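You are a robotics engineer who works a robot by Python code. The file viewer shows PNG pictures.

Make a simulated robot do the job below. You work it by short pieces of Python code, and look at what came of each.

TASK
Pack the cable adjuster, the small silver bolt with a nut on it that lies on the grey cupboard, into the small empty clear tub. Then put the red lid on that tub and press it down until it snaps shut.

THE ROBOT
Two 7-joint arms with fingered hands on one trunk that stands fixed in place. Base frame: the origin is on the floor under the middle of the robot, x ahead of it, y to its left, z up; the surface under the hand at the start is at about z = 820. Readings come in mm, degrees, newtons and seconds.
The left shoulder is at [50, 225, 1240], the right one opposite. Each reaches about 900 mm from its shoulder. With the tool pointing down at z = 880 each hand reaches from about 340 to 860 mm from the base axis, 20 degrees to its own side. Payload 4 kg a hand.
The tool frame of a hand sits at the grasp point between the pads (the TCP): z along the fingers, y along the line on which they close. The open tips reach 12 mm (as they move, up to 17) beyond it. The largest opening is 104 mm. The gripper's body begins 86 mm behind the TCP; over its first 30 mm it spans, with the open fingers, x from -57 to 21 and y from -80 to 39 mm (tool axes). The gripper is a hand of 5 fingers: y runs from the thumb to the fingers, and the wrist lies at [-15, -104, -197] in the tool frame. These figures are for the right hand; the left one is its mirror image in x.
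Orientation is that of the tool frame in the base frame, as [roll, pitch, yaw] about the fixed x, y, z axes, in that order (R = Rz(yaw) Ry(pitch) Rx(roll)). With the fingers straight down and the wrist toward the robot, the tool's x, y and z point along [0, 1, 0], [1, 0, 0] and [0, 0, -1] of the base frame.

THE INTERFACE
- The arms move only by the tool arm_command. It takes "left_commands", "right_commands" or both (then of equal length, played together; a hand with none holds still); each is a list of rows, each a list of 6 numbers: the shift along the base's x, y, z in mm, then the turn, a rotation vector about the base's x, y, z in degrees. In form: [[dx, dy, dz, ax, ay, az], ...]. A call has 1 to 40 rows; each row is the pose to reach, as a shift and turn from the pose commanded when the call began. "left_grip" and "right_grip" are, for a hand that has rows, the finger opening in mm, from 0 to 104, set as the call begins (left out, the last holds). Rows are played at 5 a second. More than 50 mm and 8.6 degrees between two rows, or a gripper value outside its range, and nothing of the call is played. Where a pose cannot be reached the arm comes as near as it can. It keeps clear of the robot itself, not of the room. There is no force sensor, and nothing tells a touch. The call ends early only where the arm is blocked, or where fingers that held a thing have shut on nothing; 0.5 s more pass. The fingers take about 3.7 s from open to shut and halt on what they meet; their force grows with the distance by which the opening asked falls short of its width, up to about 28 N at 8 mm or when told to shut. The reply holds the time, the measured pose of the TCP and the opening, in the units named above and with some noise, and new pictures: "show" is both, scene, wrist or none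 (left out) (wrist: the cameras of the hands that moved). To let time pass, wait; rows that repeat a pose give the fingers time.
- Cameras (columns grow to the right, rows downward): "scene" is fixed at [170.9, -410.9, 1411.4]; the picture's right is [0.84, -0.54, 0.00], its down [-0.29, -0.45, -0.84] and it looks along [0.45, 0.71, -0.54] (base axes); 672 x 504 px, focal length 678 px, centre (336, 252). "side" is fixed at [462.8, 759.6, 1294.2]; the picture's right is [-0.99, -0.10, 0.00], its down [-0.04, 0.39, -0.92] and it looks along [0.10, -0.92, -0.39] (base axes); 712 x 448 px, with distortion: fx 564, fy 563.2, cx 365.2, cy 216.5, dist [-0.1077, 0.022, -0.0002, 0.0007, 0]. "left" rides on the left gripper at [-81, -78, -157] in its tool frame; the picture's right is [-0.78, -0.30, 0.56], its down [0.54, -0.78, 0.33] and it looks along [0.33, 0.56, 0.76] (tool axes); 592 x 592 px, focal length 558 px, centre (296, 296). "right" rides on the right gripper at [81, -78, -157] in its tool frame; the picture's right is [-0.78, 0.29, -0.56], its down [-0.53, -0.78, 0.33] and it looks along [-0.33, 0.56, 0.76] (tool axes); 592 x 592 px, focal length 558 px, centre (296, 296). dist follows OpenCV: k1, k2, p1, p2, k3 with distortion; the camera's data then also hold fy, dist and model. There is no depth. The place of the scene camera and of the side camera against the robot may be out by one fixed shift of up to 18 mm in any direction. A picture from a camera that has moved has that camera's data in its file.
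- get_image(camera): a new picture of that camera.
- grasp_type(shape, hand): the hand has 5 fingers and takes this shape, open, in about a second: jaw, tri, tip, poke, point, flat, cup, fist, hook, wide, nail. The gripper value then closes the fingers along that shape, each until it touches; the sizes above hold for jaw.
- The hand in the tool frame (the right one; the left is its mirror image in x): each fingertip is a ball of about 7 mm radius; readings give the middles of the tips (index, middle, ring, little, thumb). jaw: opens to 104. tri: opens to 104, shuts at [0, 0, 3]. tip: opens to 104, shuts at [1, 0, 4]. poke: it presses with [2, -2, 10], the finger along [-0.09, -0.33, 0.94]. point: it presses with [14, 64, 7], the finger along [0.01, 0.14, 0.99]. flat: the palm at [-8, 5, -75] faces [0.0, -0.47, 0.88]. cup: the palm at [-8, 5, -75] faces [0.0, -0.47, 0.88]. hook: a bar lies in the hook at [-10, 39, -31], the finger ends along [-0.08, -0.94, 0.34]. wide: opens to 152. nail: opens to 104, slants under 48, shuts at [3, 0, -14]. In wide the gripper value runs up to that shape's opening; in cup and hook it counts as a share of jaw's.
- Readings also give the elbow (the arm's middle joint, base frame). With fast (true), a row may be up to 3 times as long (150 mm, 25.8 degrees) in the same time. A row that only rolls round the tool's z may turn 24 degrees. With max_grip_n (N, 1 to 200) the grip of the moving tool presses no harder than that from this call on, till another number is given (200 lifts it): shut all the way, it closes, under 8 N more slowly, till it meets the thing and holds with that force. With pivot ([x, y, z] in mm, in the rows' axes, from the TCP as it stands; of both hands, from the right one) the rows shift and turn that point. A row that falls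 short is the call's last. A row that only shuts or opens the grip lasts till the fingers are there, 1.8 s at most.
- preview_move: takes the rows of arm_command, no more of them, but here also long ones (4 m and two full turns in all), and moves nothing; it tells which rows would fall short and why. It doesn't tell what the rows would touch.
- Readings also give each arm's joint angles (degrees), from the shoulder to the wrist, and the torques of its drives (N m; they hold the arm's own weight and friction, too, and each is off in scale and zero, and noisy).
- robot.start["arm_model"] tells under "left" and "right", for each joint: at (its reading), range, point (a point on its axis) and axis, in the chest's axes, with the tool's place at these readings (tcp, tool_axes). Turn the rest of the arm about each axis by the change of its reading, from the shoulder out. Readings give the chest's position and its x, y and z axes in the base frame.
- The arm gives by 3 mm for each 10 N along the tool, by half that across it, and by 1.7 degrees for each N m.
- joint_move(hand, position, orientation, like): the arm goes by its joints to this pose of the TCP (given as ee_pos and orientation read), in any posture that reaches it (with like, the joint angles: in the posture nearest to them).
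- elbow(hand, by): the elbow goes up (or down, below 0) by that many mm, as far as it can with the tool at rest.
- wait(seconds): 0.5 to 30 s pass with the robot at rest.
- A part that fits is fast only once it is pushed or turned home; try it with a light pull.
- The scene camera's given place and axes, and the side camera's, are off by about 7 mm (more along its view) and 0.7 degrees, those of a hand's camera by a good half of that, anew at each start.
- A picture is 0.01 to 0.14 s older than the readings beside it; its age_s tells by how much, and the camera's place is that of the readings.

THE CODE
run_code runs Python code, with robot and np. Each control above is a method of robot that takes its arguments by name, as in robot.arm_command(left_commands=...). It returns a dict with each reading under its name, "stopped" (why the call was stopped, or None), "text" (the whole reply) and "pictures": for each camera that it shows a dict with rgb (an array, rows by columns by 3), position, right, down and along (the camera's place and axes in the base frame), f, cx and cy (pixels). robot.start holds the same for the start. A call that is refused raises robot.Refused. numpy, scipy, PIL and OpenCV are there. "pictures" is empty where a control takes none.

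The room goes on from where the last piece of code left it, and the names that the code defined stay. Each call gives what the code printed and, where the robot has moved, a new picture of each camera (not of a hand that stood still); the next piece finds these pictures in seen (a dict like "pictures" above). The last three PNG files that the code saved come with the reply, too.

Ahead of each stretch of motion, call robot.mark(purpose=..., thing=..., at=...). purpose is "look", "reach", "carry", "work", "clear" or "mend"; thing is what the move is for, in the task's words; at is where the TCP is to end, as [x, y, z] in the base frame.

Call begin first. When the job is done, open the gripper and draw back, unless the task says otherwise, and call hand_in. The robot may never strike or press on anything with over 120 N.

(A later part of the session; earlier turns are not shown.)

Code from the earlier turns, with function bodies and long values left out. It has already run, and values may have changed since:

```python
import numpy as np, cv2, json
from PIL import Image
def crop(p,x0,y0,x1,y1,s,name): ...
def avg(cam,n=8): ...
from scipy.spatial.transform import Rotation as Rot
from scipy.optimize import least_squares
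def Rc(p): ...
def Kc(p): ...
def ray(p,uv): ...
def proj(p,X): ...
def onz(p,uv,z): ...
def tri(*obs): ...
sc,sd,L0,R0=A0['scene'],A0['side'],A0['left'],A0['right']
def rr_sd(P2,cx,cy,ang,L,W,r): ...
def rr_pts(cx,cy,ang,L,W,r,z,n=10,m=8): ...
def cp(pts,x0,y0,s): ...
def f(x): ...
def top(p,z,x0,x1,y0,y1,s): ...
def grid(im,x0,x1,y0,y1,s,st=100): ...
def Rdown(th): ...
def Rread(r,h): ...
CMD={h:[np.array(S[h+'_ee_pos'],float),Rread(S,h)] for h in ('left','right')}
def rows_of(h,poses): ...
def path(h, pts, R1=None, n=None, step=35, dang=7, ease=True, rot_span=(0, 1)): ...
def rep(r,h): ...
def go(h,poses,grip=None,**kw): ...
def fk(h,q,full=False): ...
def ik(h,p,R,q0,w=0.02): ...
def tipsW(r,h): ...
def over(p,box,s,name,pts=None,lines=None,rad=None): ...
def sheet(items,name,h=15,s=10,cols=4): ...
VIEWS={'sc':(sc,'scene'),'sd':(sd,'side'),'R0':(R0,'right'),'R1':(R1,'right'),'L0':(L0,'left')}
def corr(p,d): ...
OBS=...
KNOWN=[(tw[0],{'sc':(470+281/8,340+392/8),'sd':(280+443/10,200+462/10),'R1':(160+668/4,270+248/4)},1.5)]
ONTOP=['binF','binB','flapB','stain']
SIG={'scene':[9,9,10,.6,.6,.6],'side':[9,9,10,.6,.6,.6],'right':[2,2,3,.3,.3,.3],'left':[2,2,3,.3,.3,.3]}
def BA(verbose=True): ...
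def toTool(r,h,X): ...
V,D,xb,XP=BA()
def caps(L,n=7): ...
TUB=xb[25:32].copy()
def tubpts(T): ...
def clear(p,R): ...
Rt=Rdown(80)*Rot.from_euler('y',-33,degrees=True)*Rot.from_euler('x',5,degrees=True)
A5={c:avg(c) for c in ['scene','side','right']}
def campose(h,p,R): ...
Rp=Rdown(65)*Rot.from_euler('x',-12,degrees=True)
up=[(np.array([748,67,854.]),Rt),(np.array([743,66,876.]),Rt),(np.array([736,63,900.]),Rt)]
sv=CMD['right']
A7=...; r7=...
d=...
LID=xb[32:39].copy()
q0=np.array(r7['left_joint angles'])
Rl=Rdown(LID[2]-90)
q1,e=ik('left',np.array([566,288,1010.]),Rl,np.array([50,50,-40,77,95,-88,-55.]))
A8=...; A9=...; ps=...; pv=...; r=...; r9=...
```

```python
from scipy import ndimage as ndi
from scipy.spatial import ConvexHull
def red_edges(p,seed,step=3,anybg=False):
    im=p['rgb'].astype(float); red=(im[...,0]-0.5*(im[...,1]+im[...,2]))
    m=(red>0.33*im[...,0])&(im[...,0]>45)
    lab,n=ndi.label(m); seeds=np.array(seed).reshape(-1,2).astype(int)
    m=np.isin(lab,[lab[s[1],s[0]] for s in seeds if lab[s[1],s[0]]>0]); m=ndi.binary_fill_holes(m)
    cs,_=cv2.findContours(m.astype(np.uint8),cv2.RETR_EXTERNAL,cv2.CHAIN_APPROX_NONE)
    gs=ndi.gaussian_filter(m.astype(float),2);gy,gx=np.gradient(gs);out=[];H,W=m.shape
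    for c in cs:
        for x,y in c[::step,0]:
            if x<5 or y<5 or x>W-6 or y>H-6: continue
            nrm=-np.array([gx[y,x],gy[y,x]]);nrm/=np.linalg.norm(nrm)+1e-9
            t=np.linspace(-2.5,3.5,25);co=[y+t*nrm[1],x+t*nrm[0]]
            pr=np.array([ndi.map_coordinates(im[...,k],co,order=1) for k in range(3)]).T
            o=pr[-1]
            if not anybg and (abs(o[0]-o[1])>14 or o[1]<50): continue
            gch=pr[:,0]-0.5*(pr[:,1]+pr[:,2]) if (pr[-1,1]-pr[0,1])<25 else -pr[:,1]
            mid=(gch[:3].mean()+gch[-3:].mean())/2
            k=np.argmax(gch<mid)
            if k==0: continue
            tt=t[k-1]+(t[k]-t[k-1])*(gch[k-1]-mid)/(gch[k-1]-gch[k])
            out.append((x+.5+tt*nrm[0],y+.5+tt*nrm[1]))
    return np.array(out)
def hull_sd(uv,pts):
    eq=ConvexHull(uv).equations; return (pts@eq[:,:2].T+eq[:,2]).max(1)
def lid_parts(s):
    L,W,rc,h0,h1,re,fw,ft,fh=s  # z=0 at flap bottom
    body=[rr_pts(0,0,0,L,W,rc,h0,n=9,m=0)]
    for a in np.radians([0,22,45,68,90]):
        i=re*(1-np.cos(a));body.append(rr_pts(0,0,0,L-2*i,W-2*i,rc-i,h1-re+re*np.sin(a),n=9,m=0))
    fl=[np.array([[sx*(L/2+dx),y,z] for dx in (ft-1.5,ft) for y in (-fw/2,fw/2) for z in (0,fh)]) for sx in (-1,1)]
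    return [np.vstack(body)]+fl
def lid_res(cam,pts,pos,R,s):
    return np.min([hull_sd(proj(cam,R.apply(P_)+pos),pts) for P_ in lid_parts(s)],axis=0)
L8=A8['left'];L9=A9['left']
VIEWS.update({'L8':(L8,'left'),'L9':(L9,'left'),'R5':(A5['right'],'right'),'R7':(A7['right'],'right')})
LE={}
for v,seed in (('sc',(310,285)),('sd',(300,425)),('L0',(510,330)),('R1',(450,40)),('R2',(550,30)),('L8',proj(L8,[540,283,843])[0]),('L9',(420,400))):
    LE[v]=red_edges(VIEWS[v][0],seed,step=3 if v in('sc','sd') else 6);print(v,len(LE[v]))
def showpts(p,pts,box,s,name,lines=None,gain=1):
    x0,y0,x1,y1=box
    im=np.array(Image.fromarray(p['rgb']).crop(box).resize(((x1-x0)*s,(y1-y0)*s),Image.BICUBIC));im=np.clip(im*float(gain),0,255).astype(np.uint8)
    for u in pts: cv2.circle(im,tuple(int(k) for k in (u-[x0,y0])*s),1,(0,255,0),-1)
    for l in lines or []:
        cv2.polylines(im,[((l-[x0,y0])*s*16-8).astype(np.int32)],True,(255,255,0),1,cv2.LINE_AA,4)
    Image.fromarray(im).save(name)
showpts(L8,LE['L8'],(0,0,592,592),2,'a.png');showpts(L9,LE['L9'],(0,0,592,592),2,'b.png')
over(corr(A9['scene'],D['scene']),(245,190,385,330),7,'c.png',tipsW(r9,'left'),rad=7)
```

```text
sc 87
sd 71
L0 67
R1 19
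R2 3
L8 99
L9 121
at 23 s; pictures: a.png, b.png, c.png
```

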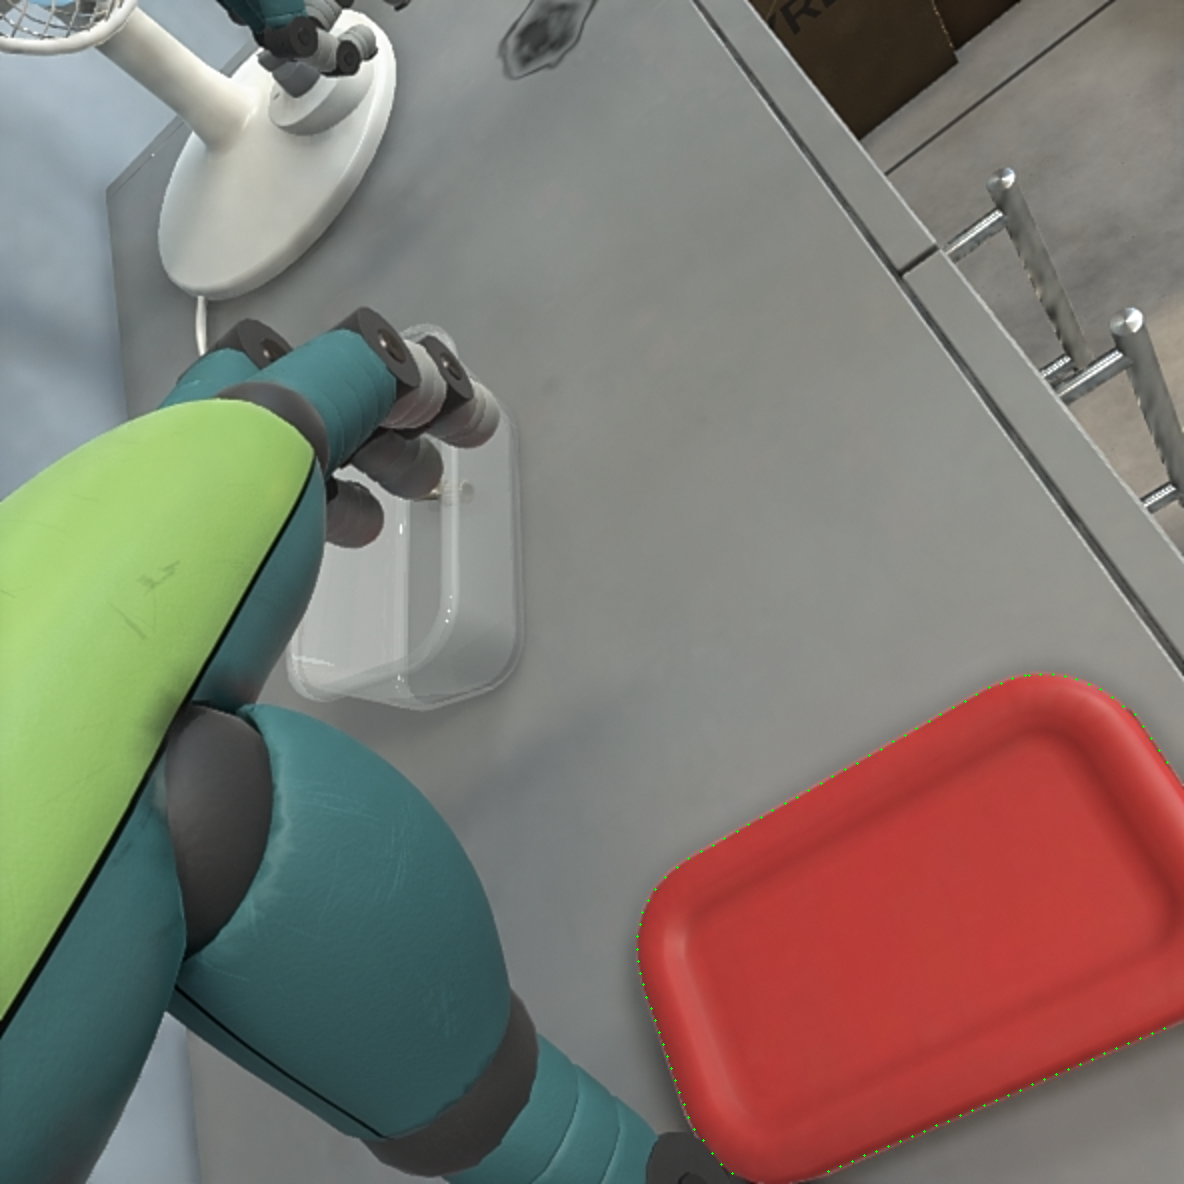

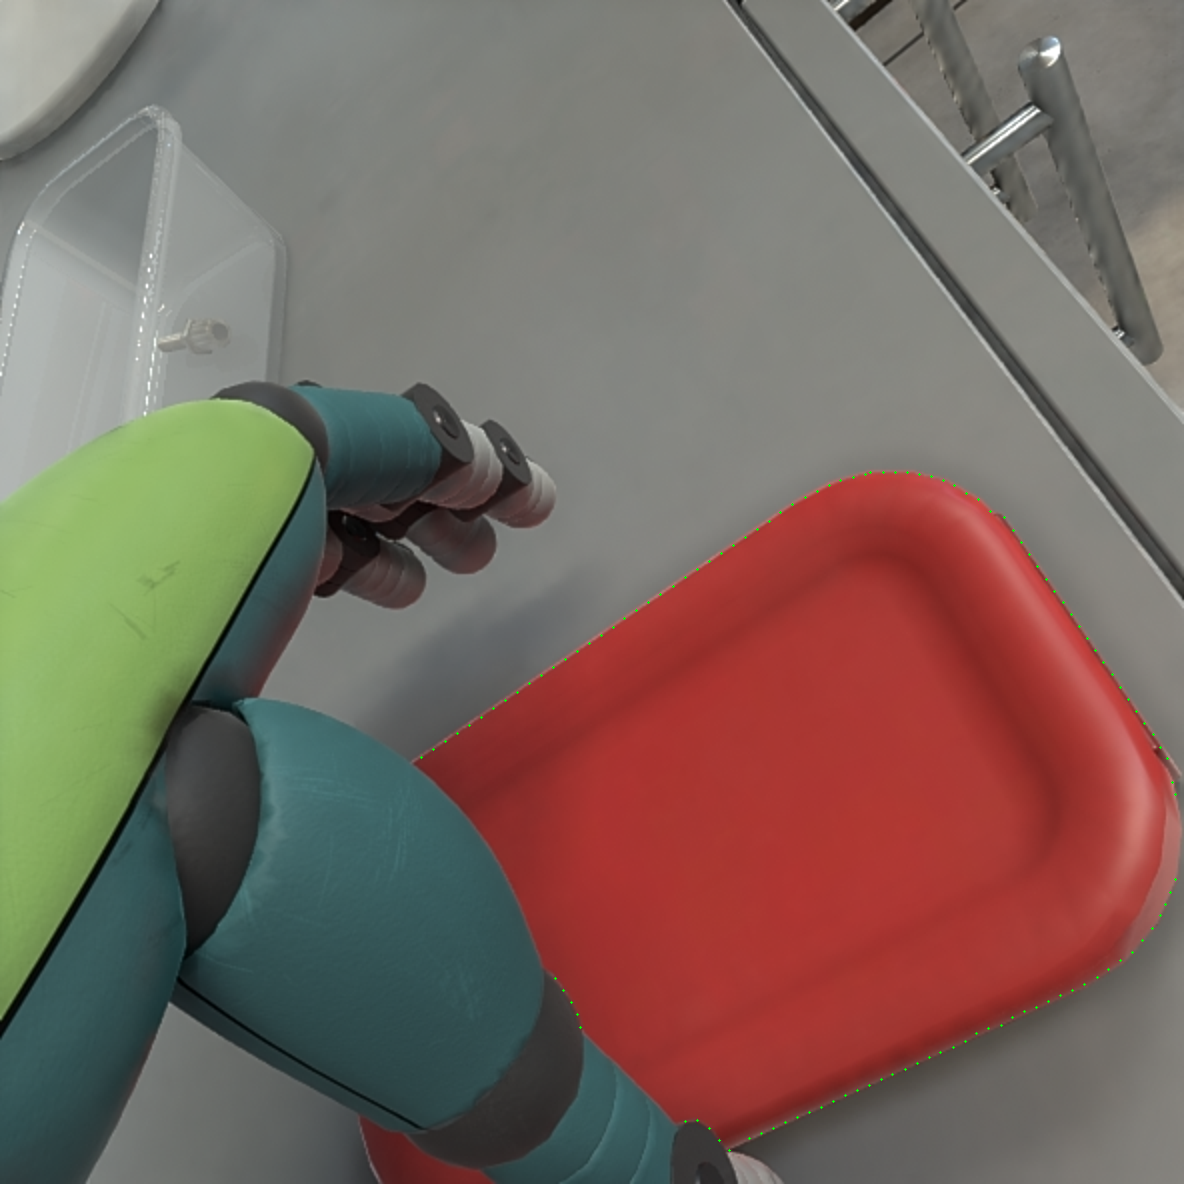

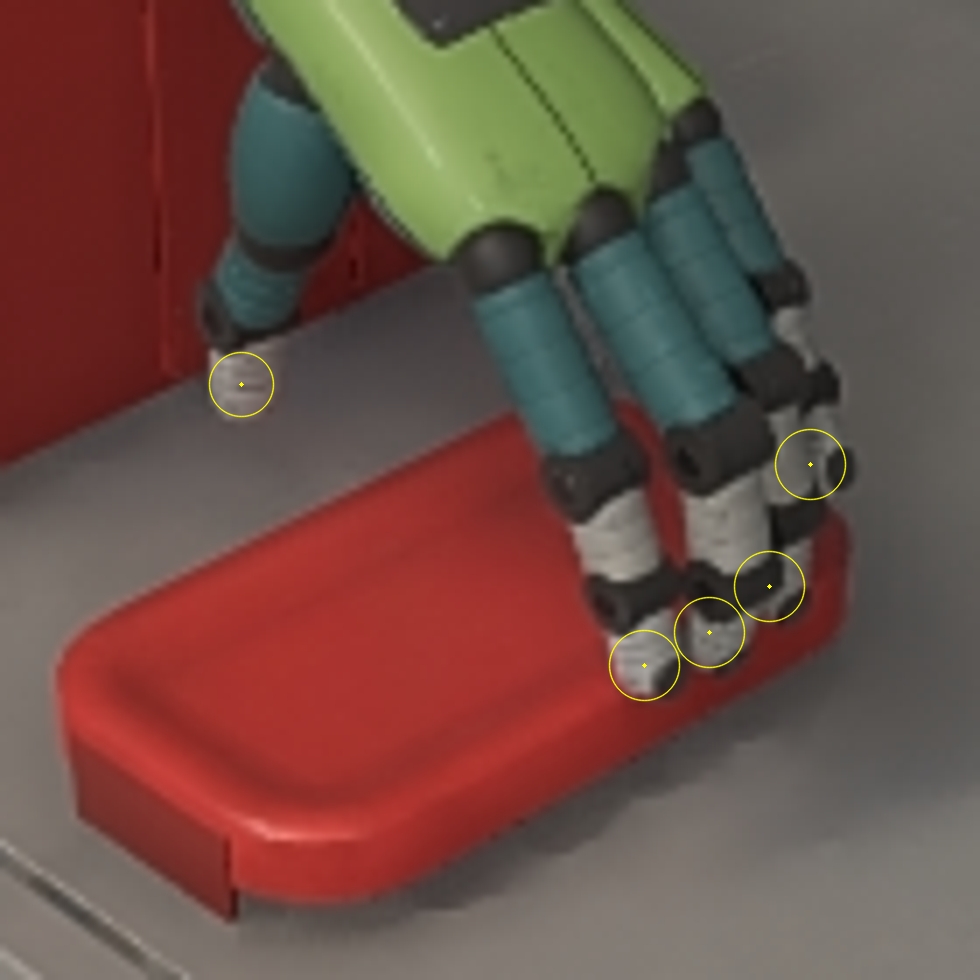

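```python
def red_edges(p,seed,step=3,anybg=False):
    im=p['rgb'].astype(float); red=(im[...,0]-0.5*(im[...,1]+im[...,2]))
    m=(red>0.3*im[...,0])&(im[...,0]>35)
    lab,n=ndi.label(m); seeds=np.array(seed).reshape(-1,2).astype(int)
    m=np.isin(lab,[lab[s[1],s[0]] for s in seeds if lab[s[1],s[0]]>0]); m=ndi.binary_fill_holes(m)
    cs,_=cv2.findContours(m.astype(np.uint8),cv2.RETR_EXTERNAL,cv2.CHAIN_APPROX_NONE)
    gs=ndi.gaussian_filter(m.astype(float),2);gy,gx=np.gradient(gs);out=[];H,W=m.shape
    for c in cs:
        for x,y in c[::step,0]:
            if x<5 or y<5 or x>W-6 or y>H-6: continue
            nrm=-np.array([gx[y,x],gy[y,x]]);nrm/=np.linalg.norm(nrm)+1e-9
            t=np.linspace(-3.5,4.5,33);co=[y+t*nrm[1],x+t*nrm[0]]
            pr=np.array([ndi.map_coordinates(im[...,k],co,order=1) for k in range(3)]).T
            o=pr[-1]
            if not anybg and (abs(o[0]-o[1])>0.2*o[1] or o[1]<30): continue
            gch=pr[:,0]-0.5*(pr[:,1]+pr[:,2])
            mid=(gch[:5].mean()+gch[-5:].mean())/2
            k=np.argmax(gch<mid)
            if k==0: continue
            tt=t[k-1]+(t[k]-t[k-1])*(gch[k-1]-mid)/(gch[k-1]-gch[k])
            out.append((x+.5+tt*nrm[0],y+.5+tt*nrm[1]))
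    return np.array(out)
s0=[168,97,27,8,26,6,50,1.5,21]
def Rz(a): return Rot.from_euler('z',a,degrees=True)
for v,seed in (('sc',(310,285)),('sd',(300,425)),('L0',(510,330)),('R1',(450,40)),('R2',(550,30)),('L8',proj(L8,[540,283,843])[0]),('L9',(420,400))):
    e=red_edges(VIEWS[v][0],seed,step=4 if v in('sc','sd') else 8)
    rs=lid_res(corr(VIEWS[v][0],D[VIEWS[v][1]]),e,[LID[0],LID[1],822],Rz(LID[2]),s0)
    LE[v]=e[np.abs(rs)<9];print(v,len(e),len(LE[v]),np.std(rs[np.abs(rs)<9]))
LE['L9']=LE['L9'][~((LE['L9'][:,0]<368)&(LE['L9'][:,1]>480))]
def tub_parts(s):
    L,W,rc,h,rb_,Lb,Wb,rcb=s
    bead=np.vstack([rr_pts(0,0,0,L-2*rb_*(1-np.cos(a)),W-2*rb_*(1-np.cos(a)),rc-rb_*(1-np.cos(a)),h-rb_+rb_*np.sin(a),n=9,m=0) for a in np.radians([-90,-60,-30,0,30,60,90])])
    body=np.vstack([rr_pts(0,0,0,Lb-3,Wb-3,rcb-1.5,0,n=9,m=0),rr_pts(0,0,0,Lb,Wb,rcb,2.5,n=9,m=0),rr_pts(0,0,0,L-7,W-7,rc-3.5,h-2*rb_,n=9,m=0)])
    return [bead,body]
def tub_res(cam,pts,pos,R,s):
    return np.min([hull_sd(proj(cam,R.apply(P_)+pos),pts) for P_ in tub_parts(s)],axis=0)
def hull_poly(uv): return uv[ConvexHull(uv).vertices]
def tub_edges(cam,pos,R,s,rng=4,step=5,only=None):
    im=cam['rgb'].astype(float);g_=im[...,1];H,W=g_.shape
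    sat=ndi.maximum_filter((im.max(2)-im.min(2))/(im.max(2)+1),7);dark=ndi.minimum_filter(g_,7)
    uvs=[proj(cam,R.apply(P_)+pos) for P_ in tub_parts(s)];out=[]
    for i,uv in enumerate(uvs):
        if only is not None and i!=only: continue
        hp=hull_poly(uv);hp=np.vstack([hp,hp[:1]]);sl=np.r_[0,np.cumsum(np.linalg.norm(np.diff(hp,axis=0),axis=1))]
        at=lambda x:np.array([np.interp(x%sl[-1],sl,hp[:,k]) for k in (0,1)])
        for x in np.arange(0,sl[-1],step):
            c=at(x);tg=at(x+1.5)-at(x-1.5);tg/=np.linalg.norm(tg);n=np.array([tg[1],-tg[0]])
            if n@(c-hp.mean(0))<0:n=-n
            if min(c)<7 or c[0]>W-8 or c[1]>H-8 or hull_sd(uvs[1-i],c[None])[0]<2.5: continue
            if sat[int(c[1]),int(c[0])]>0.25 or dark[int(c[1]),int(c[0])]<50: continue
            t=np.arange(-rng,rng+.01,.25)
            pr=np.mean([ndi.map_coordinates(g_,[c[1]-.5+t*n[1]+k*tg[1],c[0]-.5+t*n[0]+k*tg[0]],order=1) for k in (-2,-1,0,1,2)],0)
            gr=-ndi.gaussian_filter1d(pr,2.5,order=1)*4;k=np.argmax(gr)
            if 1<k<len(t)-2 and gr[k]>4: out.append(c+n*(t[k]+.125*(gr[k+1]-gr[k-1])/(2*gr[k]-gr[k+1]-gr[k-1])))
    return np.array(out)
ts0=[161.5,90.5,25,58,2.3,143,68,20];TE={}
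for v in ('sc','sd','R0','L0','R5','R7','L8','L9'):
    c=corr(VIEWS[v][0],D[VIEWS[v][1]]);TE[v]=tub_edges(c,[TUB[0]+.7,TUB[1],822],Rz(TUB[2]),ts0,rng=3 if v in('sc','sd') else 7,step=4 if v in('sc','sd') else 8);print(v,len(TE[v]))
OBS['h1'].update({'L8':(563.3,160.3),'L9':(520.3,26.8)});OBS['h2']['L8']=(500.8,90.2);OBS['gap']['L8']=(450,136.3)
t9=tipsW(r9,'left')
KNOWN+= [(t9[0],{'sc':tuple(cp([(646,663)],245,190,7)[0]),'L9':(261.5,246.5)},1.5),(t9[1],{'sc':tuple(cp([(714,637)],245,190,7)[0]),'L9':(231,270)},1.5)]
showpts(VIEWS['R7'][0],TE['R7'],(170,0,410,280),4,'a.png');showpts(VIEWS['R5'][0],TE['R5'],(20,90,420,592),2,'b.png',gain=1.5);showpts(sc,TE['sc'],(420,240,580,380),6,'c.png')
```

```text
sc 66 66 0.3319835823556513
sd 53 53 0.8240020664436571
L0 51 51 0.7419395671374569
R1 31 31 0.5962311682208555
R2 7 5 2.26365753478975
L8 74 74 0.7681968698927094
L9 92 86 5.613788569509666
sc 78
sd 56
R0 15
L0 14
R5 117
R7 74
L8 43
L9 32
at 23 s; pictures: a.png, b.png, c.png
```

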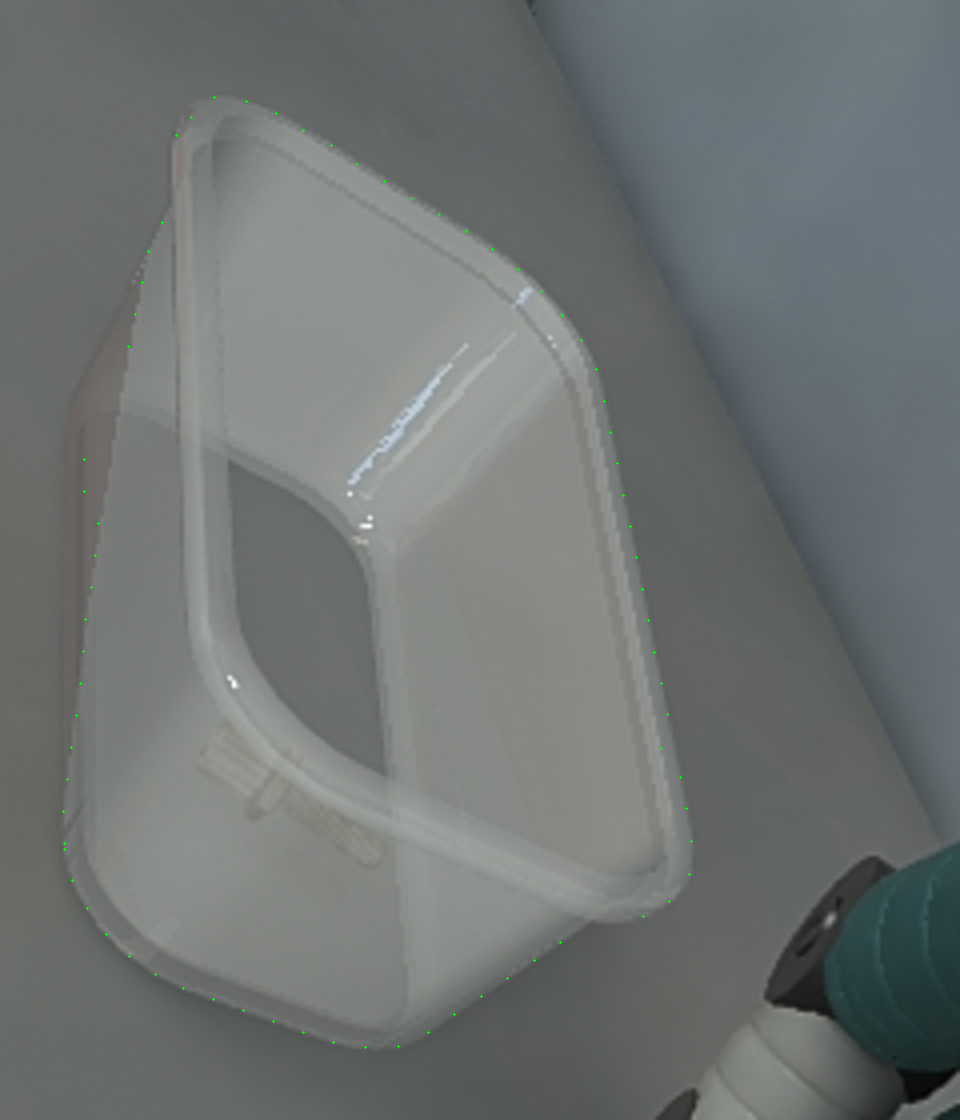

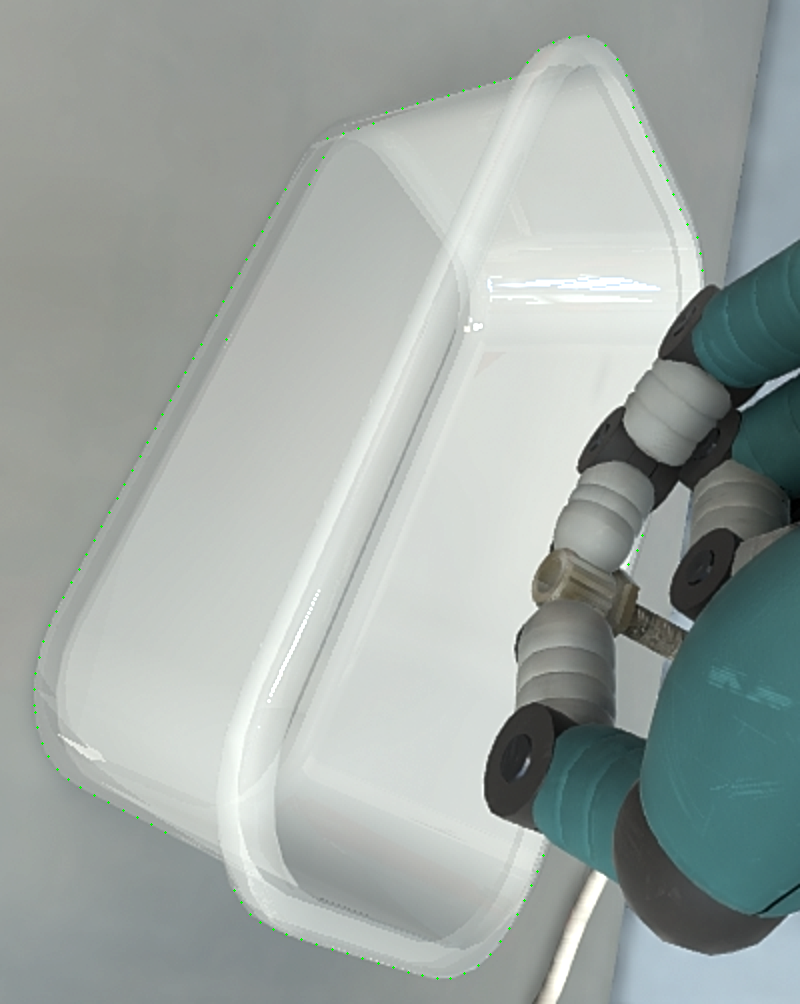

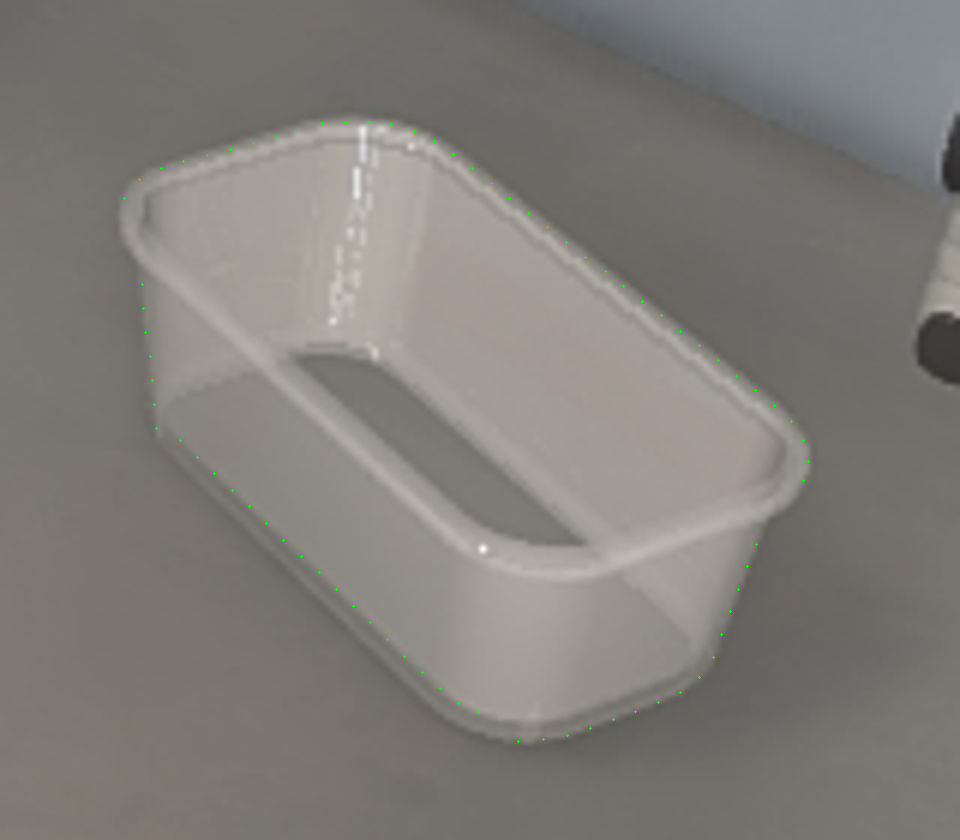

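```python
import time
from scipy.sparse import lil_matrix
def BA2(init=None):
    cams=['scene','side','right','left']; names=list(OBS); hv=[v for v in VIEWS if VIEWS[v][1] in('left','right')]
    B={}
    for c in cams: B[c]=np.array(D[c])
    for v in hv: B['v'+v]=np.zeros(6)
    B['top']=np.array([821.]);B['tp']=TUB[:3].copy();B['ts']=np.array(ts0,float);B['lp']=LID[:3].copy();B['ls']=np.array(s0,float)
    for n in names: B['p'+n]=tri(*[(corr(VIEWS[v][0],D[VIEWS[v][1]]),uv) for v,uv in OBS[n].items()])[0]
    for j,k in enumerate(KNOWN): B['k%d'%j]=np.array(k[0])
    if init: B.update({k:v for k,v in init.items() if k in B})
    def cam(b,v): return corr(VIEWS[v][0],b[VIEWS[v][1]]+(b['v'+v] if v in hv else 0))
    def dep(v): return [VIEWS[v][1]]+(['v'+v] if v in hv else [])
    T=[]
    for c in cams: T.append(([c],lambda b,c=c:b[c]/SIG[c],c))
    for v in hv: T.append((['v'+v],lambda b,v=v:b['v'+v]/[.6,.6,.6,.12,.12,.12],'v'+v))
    for n in names:
        for v,uv in OBS[n].items(): T.append((dep(v)+['p'+n],lambda b,v=v,n=n,uv=uv:(proj(cam(b,v),b['p'+n])[0]-uv)/0.6,n+v))
        if n in ONTOP: T.append((['top','p'+n],lambda b,n=n:(b['p'+n][2]-b['top'])/1.0,n+'top'))
    for j,(Xk,ob,s) in enumerate(KNOWN):
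        k='k%d'%j;T.append(([k],lambda b,k=k,Xk=Xk,s=s:(b[k]-Xk)/s,k))
        for v,uv in ob.items(): T.append((dep(v)+[k],lambda b,v=v,k=k,uv=uv:(proj(cam(b,v),b[k])[0]-uv)/1.0,k+v))
    for v,e in TE.items():
        if len(e): T.append((dep(v)+['top','tp','ts'],lambda b,v=v,e=e:tub_res(cam(b,v),e,np.r_[b['tp'][:2],b['top']],Rz(b['tp'][2]),b['ts'])/1.0,'TUB'+v))
    for v,e in LE.items(): T.append((dep(v)+['top','lp','ls'],lambda b,v=v,e=e:lid_res(cam(b,v),e,np.r_[b['lp'][:2],b['top']],Rz(b['lp'][2]),b['ls'])/1.0,'LID'+v))
    T.append((['top'],lambda b:(b['top']-820.7)/1.0,'top'));T.append((['ls'],lambda b:(b['ls']-s0)/[9,9,5,4,4,3,6,1,2],'ls'));T.append((['ts'],lambda b:(b['ts']-ts0)/[9,9,5,5,1,9,9,5],'ts'))
    keys=list(B);off=dict(zip(keys,np.r_[0,np.cumsum([len(B[k]) for k in keys])]));N=sum(len(B[k]) for k in keys)
    for it in range(10):
        H=np.zeros((N,N));gv=np.zeros(N)
        for ks,fn,_ in T:
            e=fn(B);J=[];idx=[]
            for k in ks:
                for i in range(len(B[k])):
                    b=dict(B);b[k]=B[k].astype(float).copy();b[k][i]+=1e-3;J.append((fn(b)-e)/1e-3);idx.append(off[k]+i)
            J=np.array(J).T;w=1/(1+(e/(1.0 if _[:3] in('TUB','LID') else 4))**2)
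            H[np.ix_(idx,idx)]+=J.T@(J*w[:,None]);gv[idx]+=J.T@(w*e)
        dx=-np.linalg.solve(H+1e-4*np.eye(N),gv)
        for k in keys: B[k]=B[k]+dx[off[k]:off[k]+len(B[k])]
    sg=np.sqrt(np.diag(np.linalg.inv(H)))
    for k in keys:
        if k[0]!='p': print(k,B[k],sg[off[k]:off[k]+len(B[k])] if k[0]!='v' else '')
    print({nm:round(float(np.median(np.abs(fn(B)))),2) for ks,fn,nm in T if nm[:3] in('TUB','LID') or np.abs(fn(B)).max()>1.5})
    return B,{v:cam(B,v) for v in VIEWS}
t0=time.time();B,V2=BA2();print(time.time()-t0)
def lid_lines(cam,pos,R,s): return [hull_poly(proj(cam,R.apply(P_)+pos)) for P_ in lid_parts(s)]
def tub_lines(cam,pos,R,s): return [hull_poly(proj(cam,R.apply(P_)+pos)) for P_ in tub_parts(s)]
lp=np.r_[B['lp'][:2],B['top']];tp=np.r_[B['tp'][:2],B['top']]
showpts(sc,LE['sc'],(235,230,385,340),6,'a.png',lid_lines(V2['sc'],lp,Rz(B['lp'][2]),B['ls']))
showpts(V2['R5'],TE['R5'],(20,90,420,592),2,'b.png',tub_lines(V2['R5'],tp,Rz(B['tp'][2]),B['ts']),gain=1.5)
showpts(L9,np.vstack([LE['L9'],TE['L9']]),(0,0,592,592),2,'c.png',lid_lines(V2['L9'],lp,Rz(B['lp'][2]),B['ls'])+tub_lines(V2['L9'],tp,Rz(B['tp'][2]),B['ts']))
```

```text
scene [-0.94  5.95 -6.19  0.01 -0.08  0.19] [2.52 2.81 1.85 0.16 0.15 0.11]
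side [ 6.05 -6.61  3.46 -0.02 -0.17  0.24] [2.17 2.11 2.06 0.14 0.14 0.16]
right [-0.24  1.41 -4.61 -0.2   0.11 -0.46] [0.8  0.83 0.82 0.13 0.11 0.12]
left [-0.05  0.37  1.43  0.03 -0.06 -0.17] [0.83 0.98 1.06 0.13 0.11 0.13]
vR0 [-0.16  0.07  0.04 -0.    0.06  0.08] 
vR1 [-0.43  0.06 -0.57  0.05  0.02 -0.09] 
vL0 [-0.17  0.2  -0.3   0.    0.01  0.08] 
vR2 [ 0.65 -0.23 -0.3  -0.04 -0.09  0.02] 
vL8 [ 0.01  0.64  0.4   0.1  -0.06 -0.08] 
vL9 [ 0.16 -0.86 -0.03 -0.1   0.04 -0.02] 
vR5 [ 0.24  0.34  0.47  0.   -0.06 -0.1 ] 
vR7 [-0.29 -0.11  0.18 -0.04  0.09  0.02] 
top [820.81] [0.63]
tp [735.09  81.6   84.2 ] [0.64 0.63 0.19]
ts [160.23  88.78  24.11  59.     2.35 142.5   69.71  22.27] [0.51 0.49 0.51 0.42 0.4  0.52 0.54 0.49]
lp [574.17 290.52  11.25] [0.61 0.73 0.15]
ls [168.    97.08  29.59   8.24  25.3    3.76  44.7    1.66  19.69] [0.56 0.35 0.39 0.47 0.88 1.5  1.38 0.18 0.76]
k0 [605.9  -65.71 894.18] [0.71 0.87 0.96]
k1 [595.06 -65.89 830.96] [0.7  0.86 1.  ]
k2 [575.41 220.97 870.98] [0.74 0.83 0.9 ]
k3 [592.44 223.58 870.04] [0.78 0.83 0.91]
{'right': 0.69, 'h1sd': 1.21, 'TUBsc': 0.45, 'TUBsd': 0.78, 'TUBR0': 0.4, 'TUBL0': 0.57, 'TUBR5': 0.36, 'TUBR7': 0.39, 'TUBL8': 1.41, 'TUBL9': 0.7, 'LIDsc': 0.17, 'LIDsd': 0.12, 'LIDL0': 0.18, 'LIDR1': 0.17, 'LIDR2': 0.32, 'LIDL8': 0.12, 'LIDL9': 0.13}
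7.040379047393799
at 23 s; pictures: a.png, b.png, c.png
```

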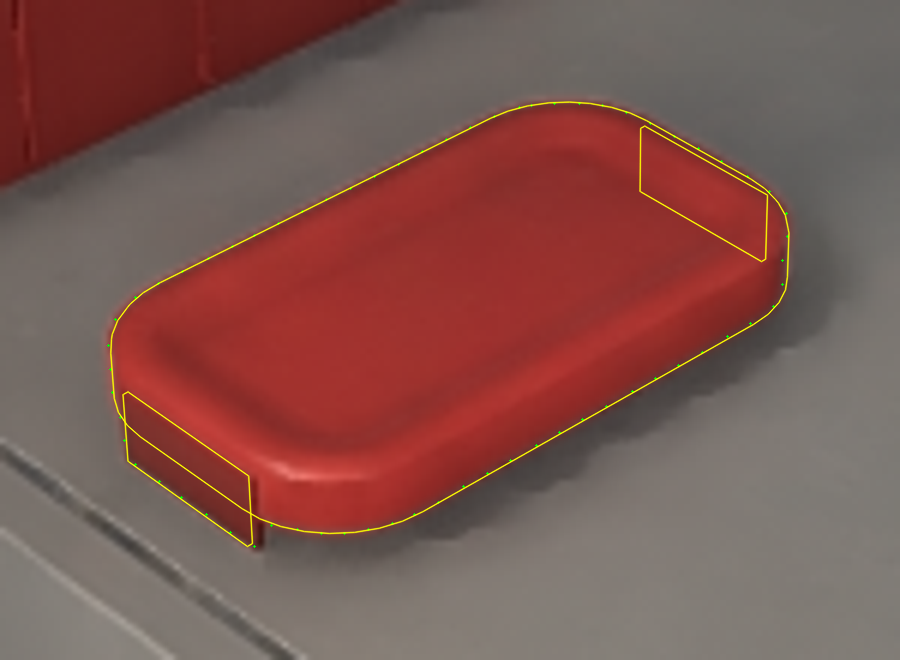

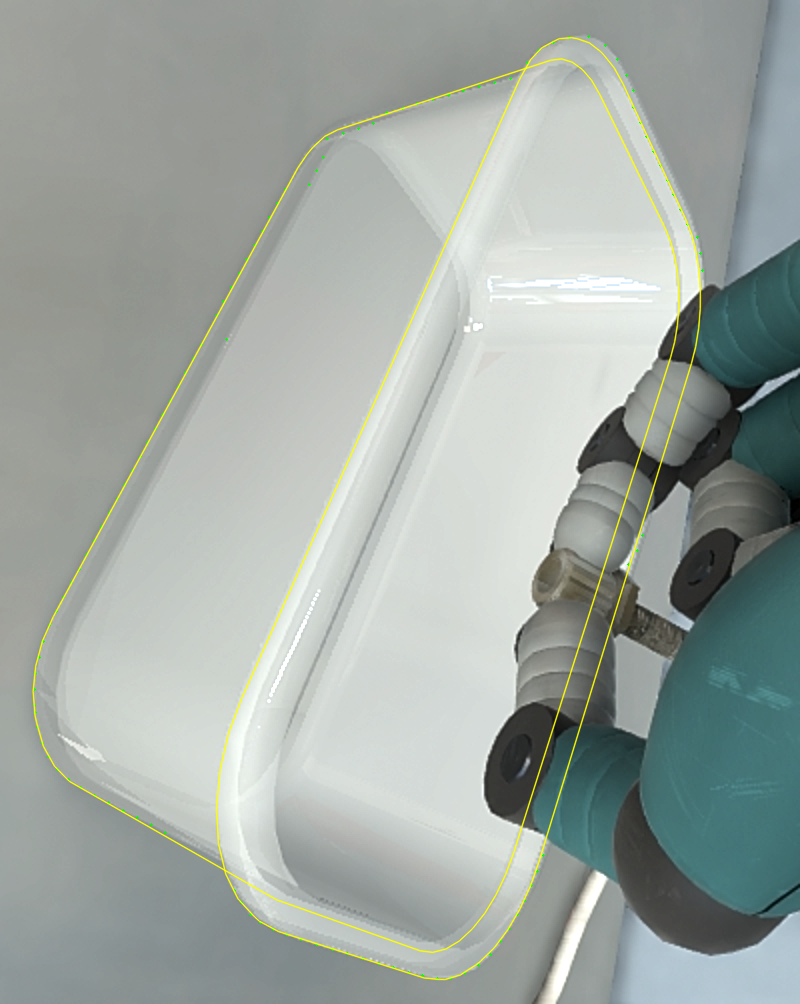

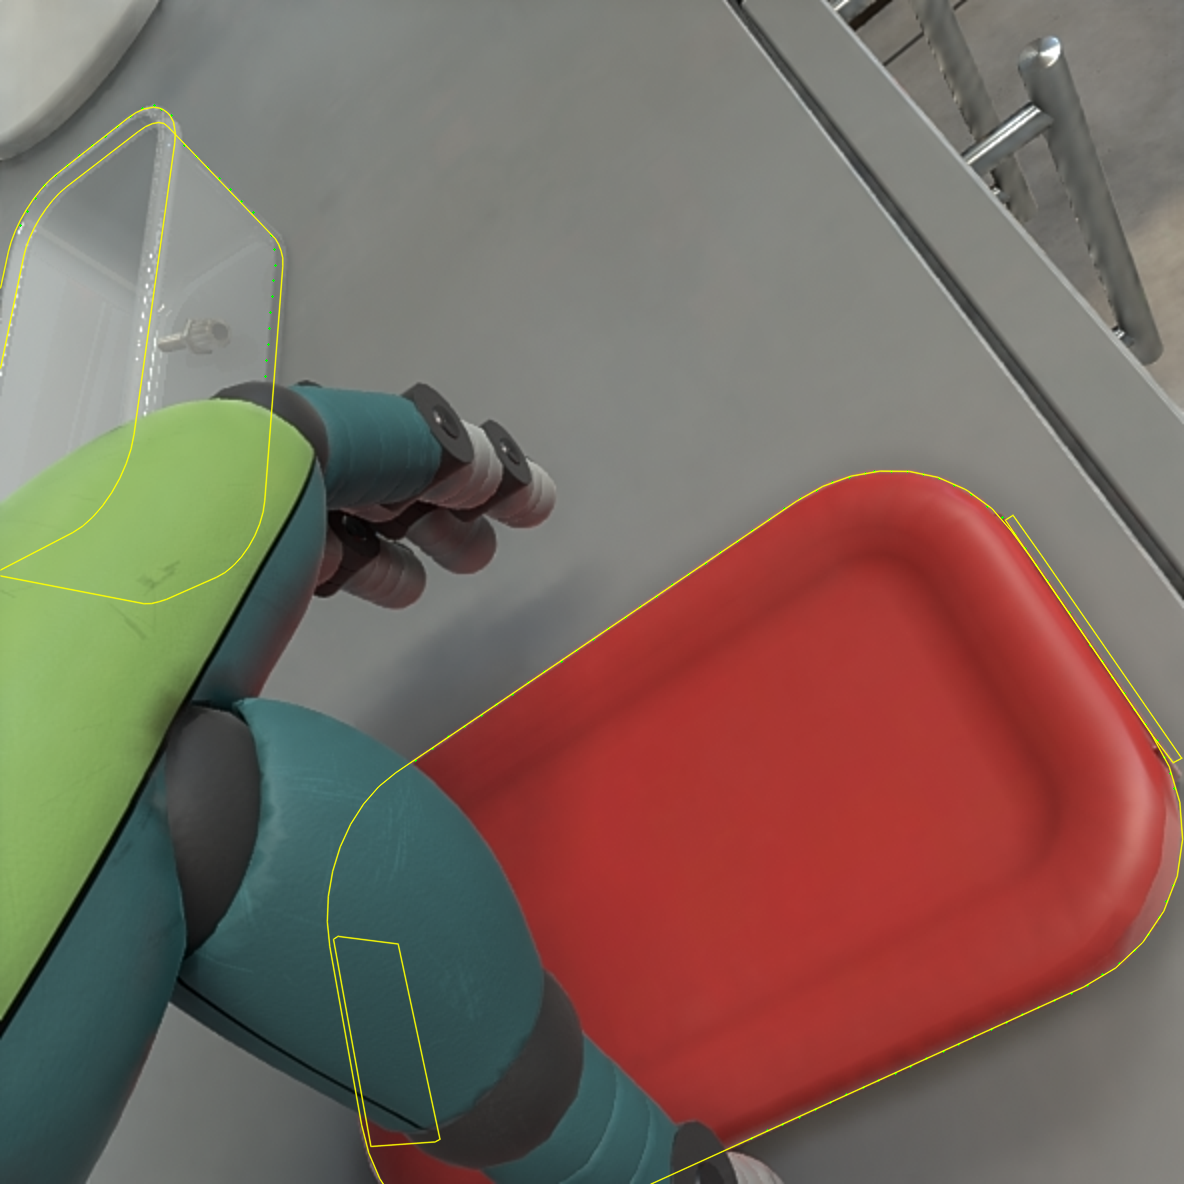

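```python
D={c:B[c] for c in D}
gl=np.array([B['lp'][0],B['lp'][1],839.3])-Rl.apply([4,0,0])
err=np.array(r9['left_ee_pos'])-CMD['left'][0]
gc=gl-err*[0.8,0.8,0]
print(gl,gc)
robot.mark(purpose='reach',thing='red lid',at=[float(v) for v in gl])
r=go('left',path('left',[gc],n=3));r10=r
if np.linalg.norm(np.array(r['left_ee_pos'])-gl)<3:
    r=go('left',[tuple(CMD['left'])],grip=85,max_grip_n=10);r11=r
```

```text
[570.25 289.74 839.3 ] [571.85 291.66 839.3 ]
t 23.7 stopped None | pos [571.4, 291.4, 836.3] cmd [571.8 291.7 839.3] ori [-179.9, 0.0, 11.2] w 116.5
 tips [[-5.9, 65.8, -0.6], [10.9, 66.7, -0.8], [27.4, 66.8, -3.9], [42.4, 63.0, -24.4], [0.6, -66.0, -1.9]]
 q [41.4, 42.0, -39.0, 69.9, 88.3, -75.9, -71.2] tau [16.41, 6.86, 6.18, 4.35, 0.65, 0.47, 0.0] elbow [239.2, 448.9, 1049.2]
at 24 s; pictures: scene, left, side
```

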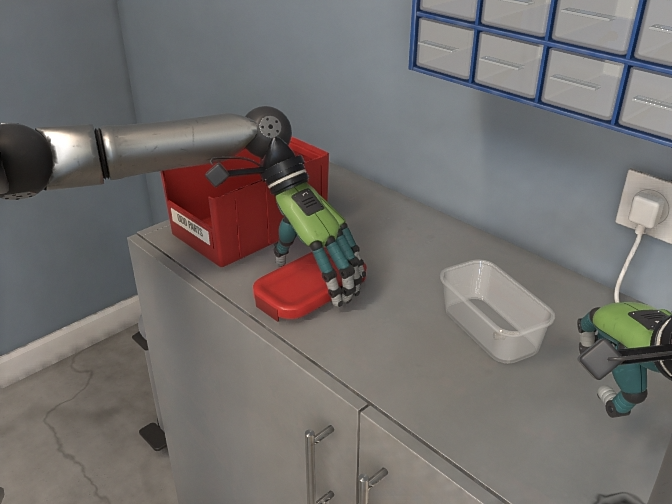

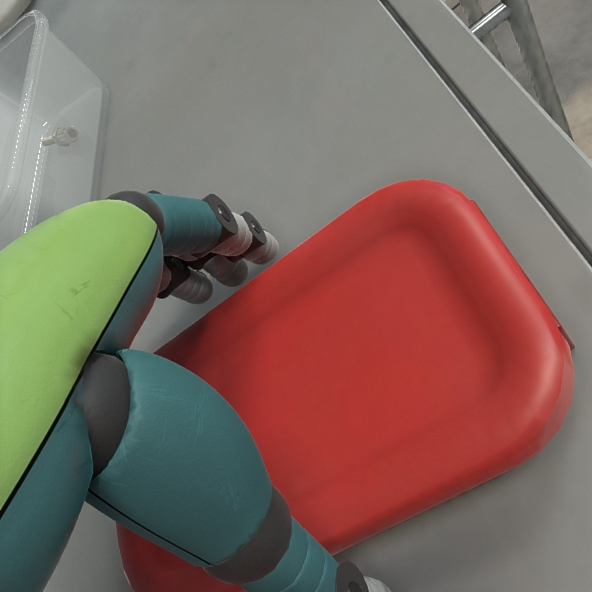

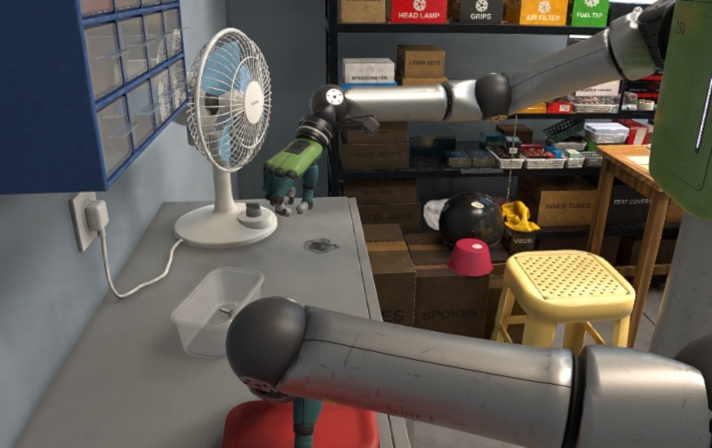

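```python
pc=CMD['left'][0]+[-0.3,-1,1.8]
r=go('left',[(pc,Rl)],grip=85,max_grip_n=10);r11=r
```

```text
t 24.4 stopped None | pos [571.3, 290.7, 840.6] cmd [571.5 290.7 841.1] ori [-179.9, -0.1, 11.2] w 100.9
 tips [[-6.2, 53.4, 4.4], [10.5, 53.3, 4.4], [27.1, 52.0, 0.5], [43.4, 52.7, -17.3], [0.2, -58.2, 1.9]]
 q [41.6, 42.0, -39.0, 70.2, 88.3, -76.1, -70.9] tau [16.67, 6.29, 6.57, 3.84, 0.77, 0.44, -0.09] elbow [242.8, 450.6, 1049.9]
at 24 s; pictures: scene, left, side
```

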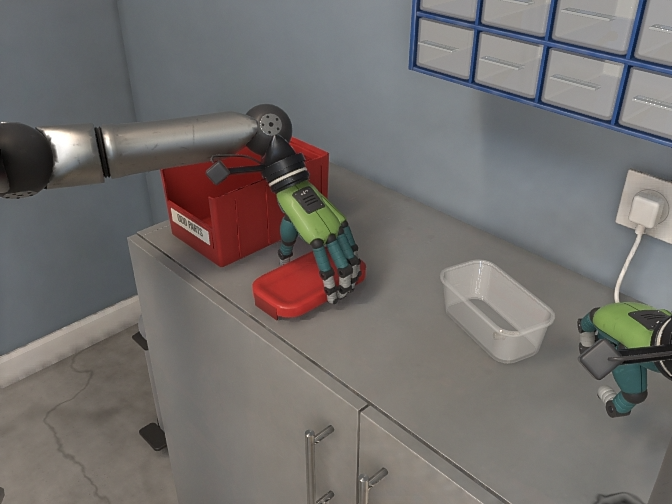

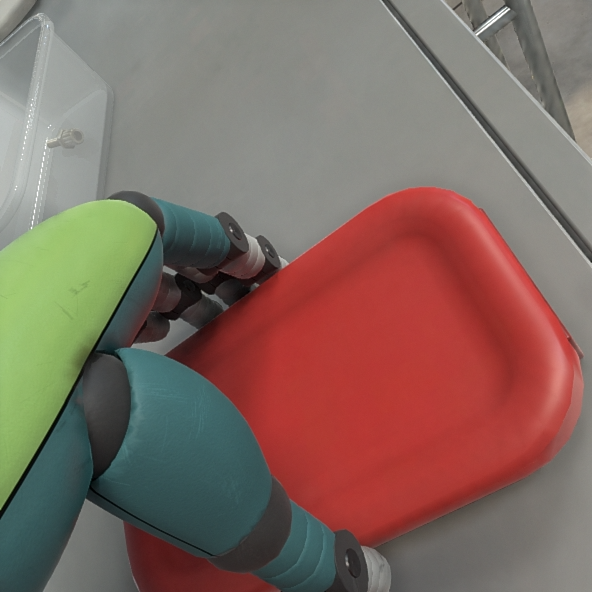

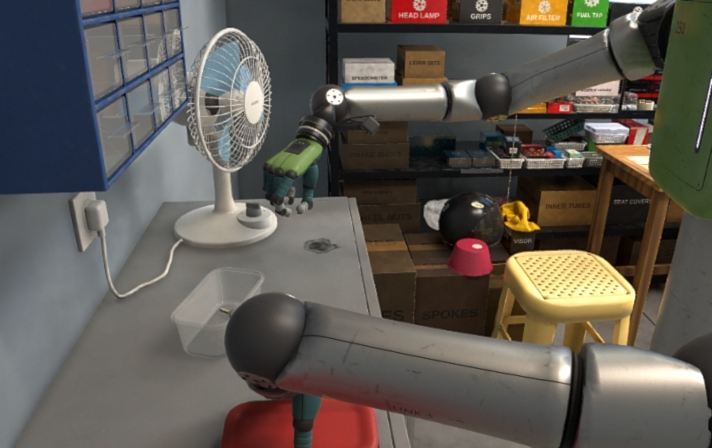

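```python
robot.mark(purpose='carry',thing='red lid',at=[735,78,880])
r=go('left',[(pc+[0,0,dz],Rl) for dz in (0,0,5,15,30,45)]);r12=r
A12={c:avg(c,6) for c in ['scene','side','left']}
LS=B['ls'];TS=B['ts']
def fit_lid(A,pos,R,thr=(12,4),seeds=None):
    cams={c:corr(A[c],D[c]) for c in A};E={}
    for c in A:
        sp=proj(cams[c],R.apply([[x,y,22] for x in (-65,-40,0,40,65) for y in (-25,0,25)])+pos);H,W=A[c]['rgb'].shape[:2]
        sp=sp[(sp[:,0]>0)&(sp[:,1]>0)&(sp[:,0]<W-1)&(sp[:,1]<H-1)]
        if not len(sp): continue
        e=red_edges(A[c],sp,step=3 if c in('scene','side') else 6)
        if len(e): E[c]=e
    x=np.zeros(6)
    for th in thr:
        pp,RR=pos+x[:3],Rot.from_rotvec(x[3:],degrees=True)*R
        E2={c:e[np.abs(lid_res(cams[c],e,pp,RR,LS))<th*(1 if c=='left' else .5)] for c,e in E.items()}
        f=lambda x:np.concatenate([lid_res(cams[c],e,pos+x[:3],Rot.from_rotvec(x[3:],degrees=True)*R,LS) for c,e in E2.items()])
        s=least_squares(f,x,loss='cauchy',f_scale=0.7,diff_step=None);x=s.x
    pp,RR=pos+x[:3],Rot.from_rotvec(x[3:],degrees=True)*R
    print('lid',pp,RR.as_euler('xyz',degrees=True),{c:(len(e),round(float(np.median(np.abs(lid_res(cams[c],e,pp,RR,LS)))),2)) for c,e in E2.items() if len(e)})
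    return pp,RR,cams,E2
pp,RR,cams,E=fit_lid(A12,lp+[0,0,45],Rz(B['lp'][2]))
print('in tool',toTool(r12,'left',pp))
showpts(cams['left'],E['left'],(0,0,592,592),2,'a.png',lid_lines(cams['left'],pp,RR,LS))
showpts(cams['scene'],E['scene'],(235,190,385,320),6,'b.png',lid_lines(cams['scene'],pp,RR,LS))
```

```text
t 26.1 stopped None | pos [571.7, 289.5, 885.0] cmd [571.5 290.7 886.1] ori [-179.9, 0.0, 11.2] w 96.3
 tips [[-6.5, 50.2, 4.2], [10.8, 50.8, 4.1], [27.5, 50.0, -0.7], [42.7, 46.5, -13.1], [-0.9, -59.5, 1.9]]
 q [44.6, 44.6, -39.3, 74.6, 89.9, -78.8, -66.4] tau [17.7, 6.34, 6.97, 3.75, 0.81, 0.41, -0.07] elbow [243.6, 461.5, 1067.4]
lid [572.84 292.49 865.27] [-2.25  1.95 12.13] {'scene': (34, 0.41), 'side': (86, 0.24), 'left': (126, 0.28)}
in tool [ 1.7  -2.67 19.73]
at 26 s; pictures: scene, left, side, a.png, b.png
```

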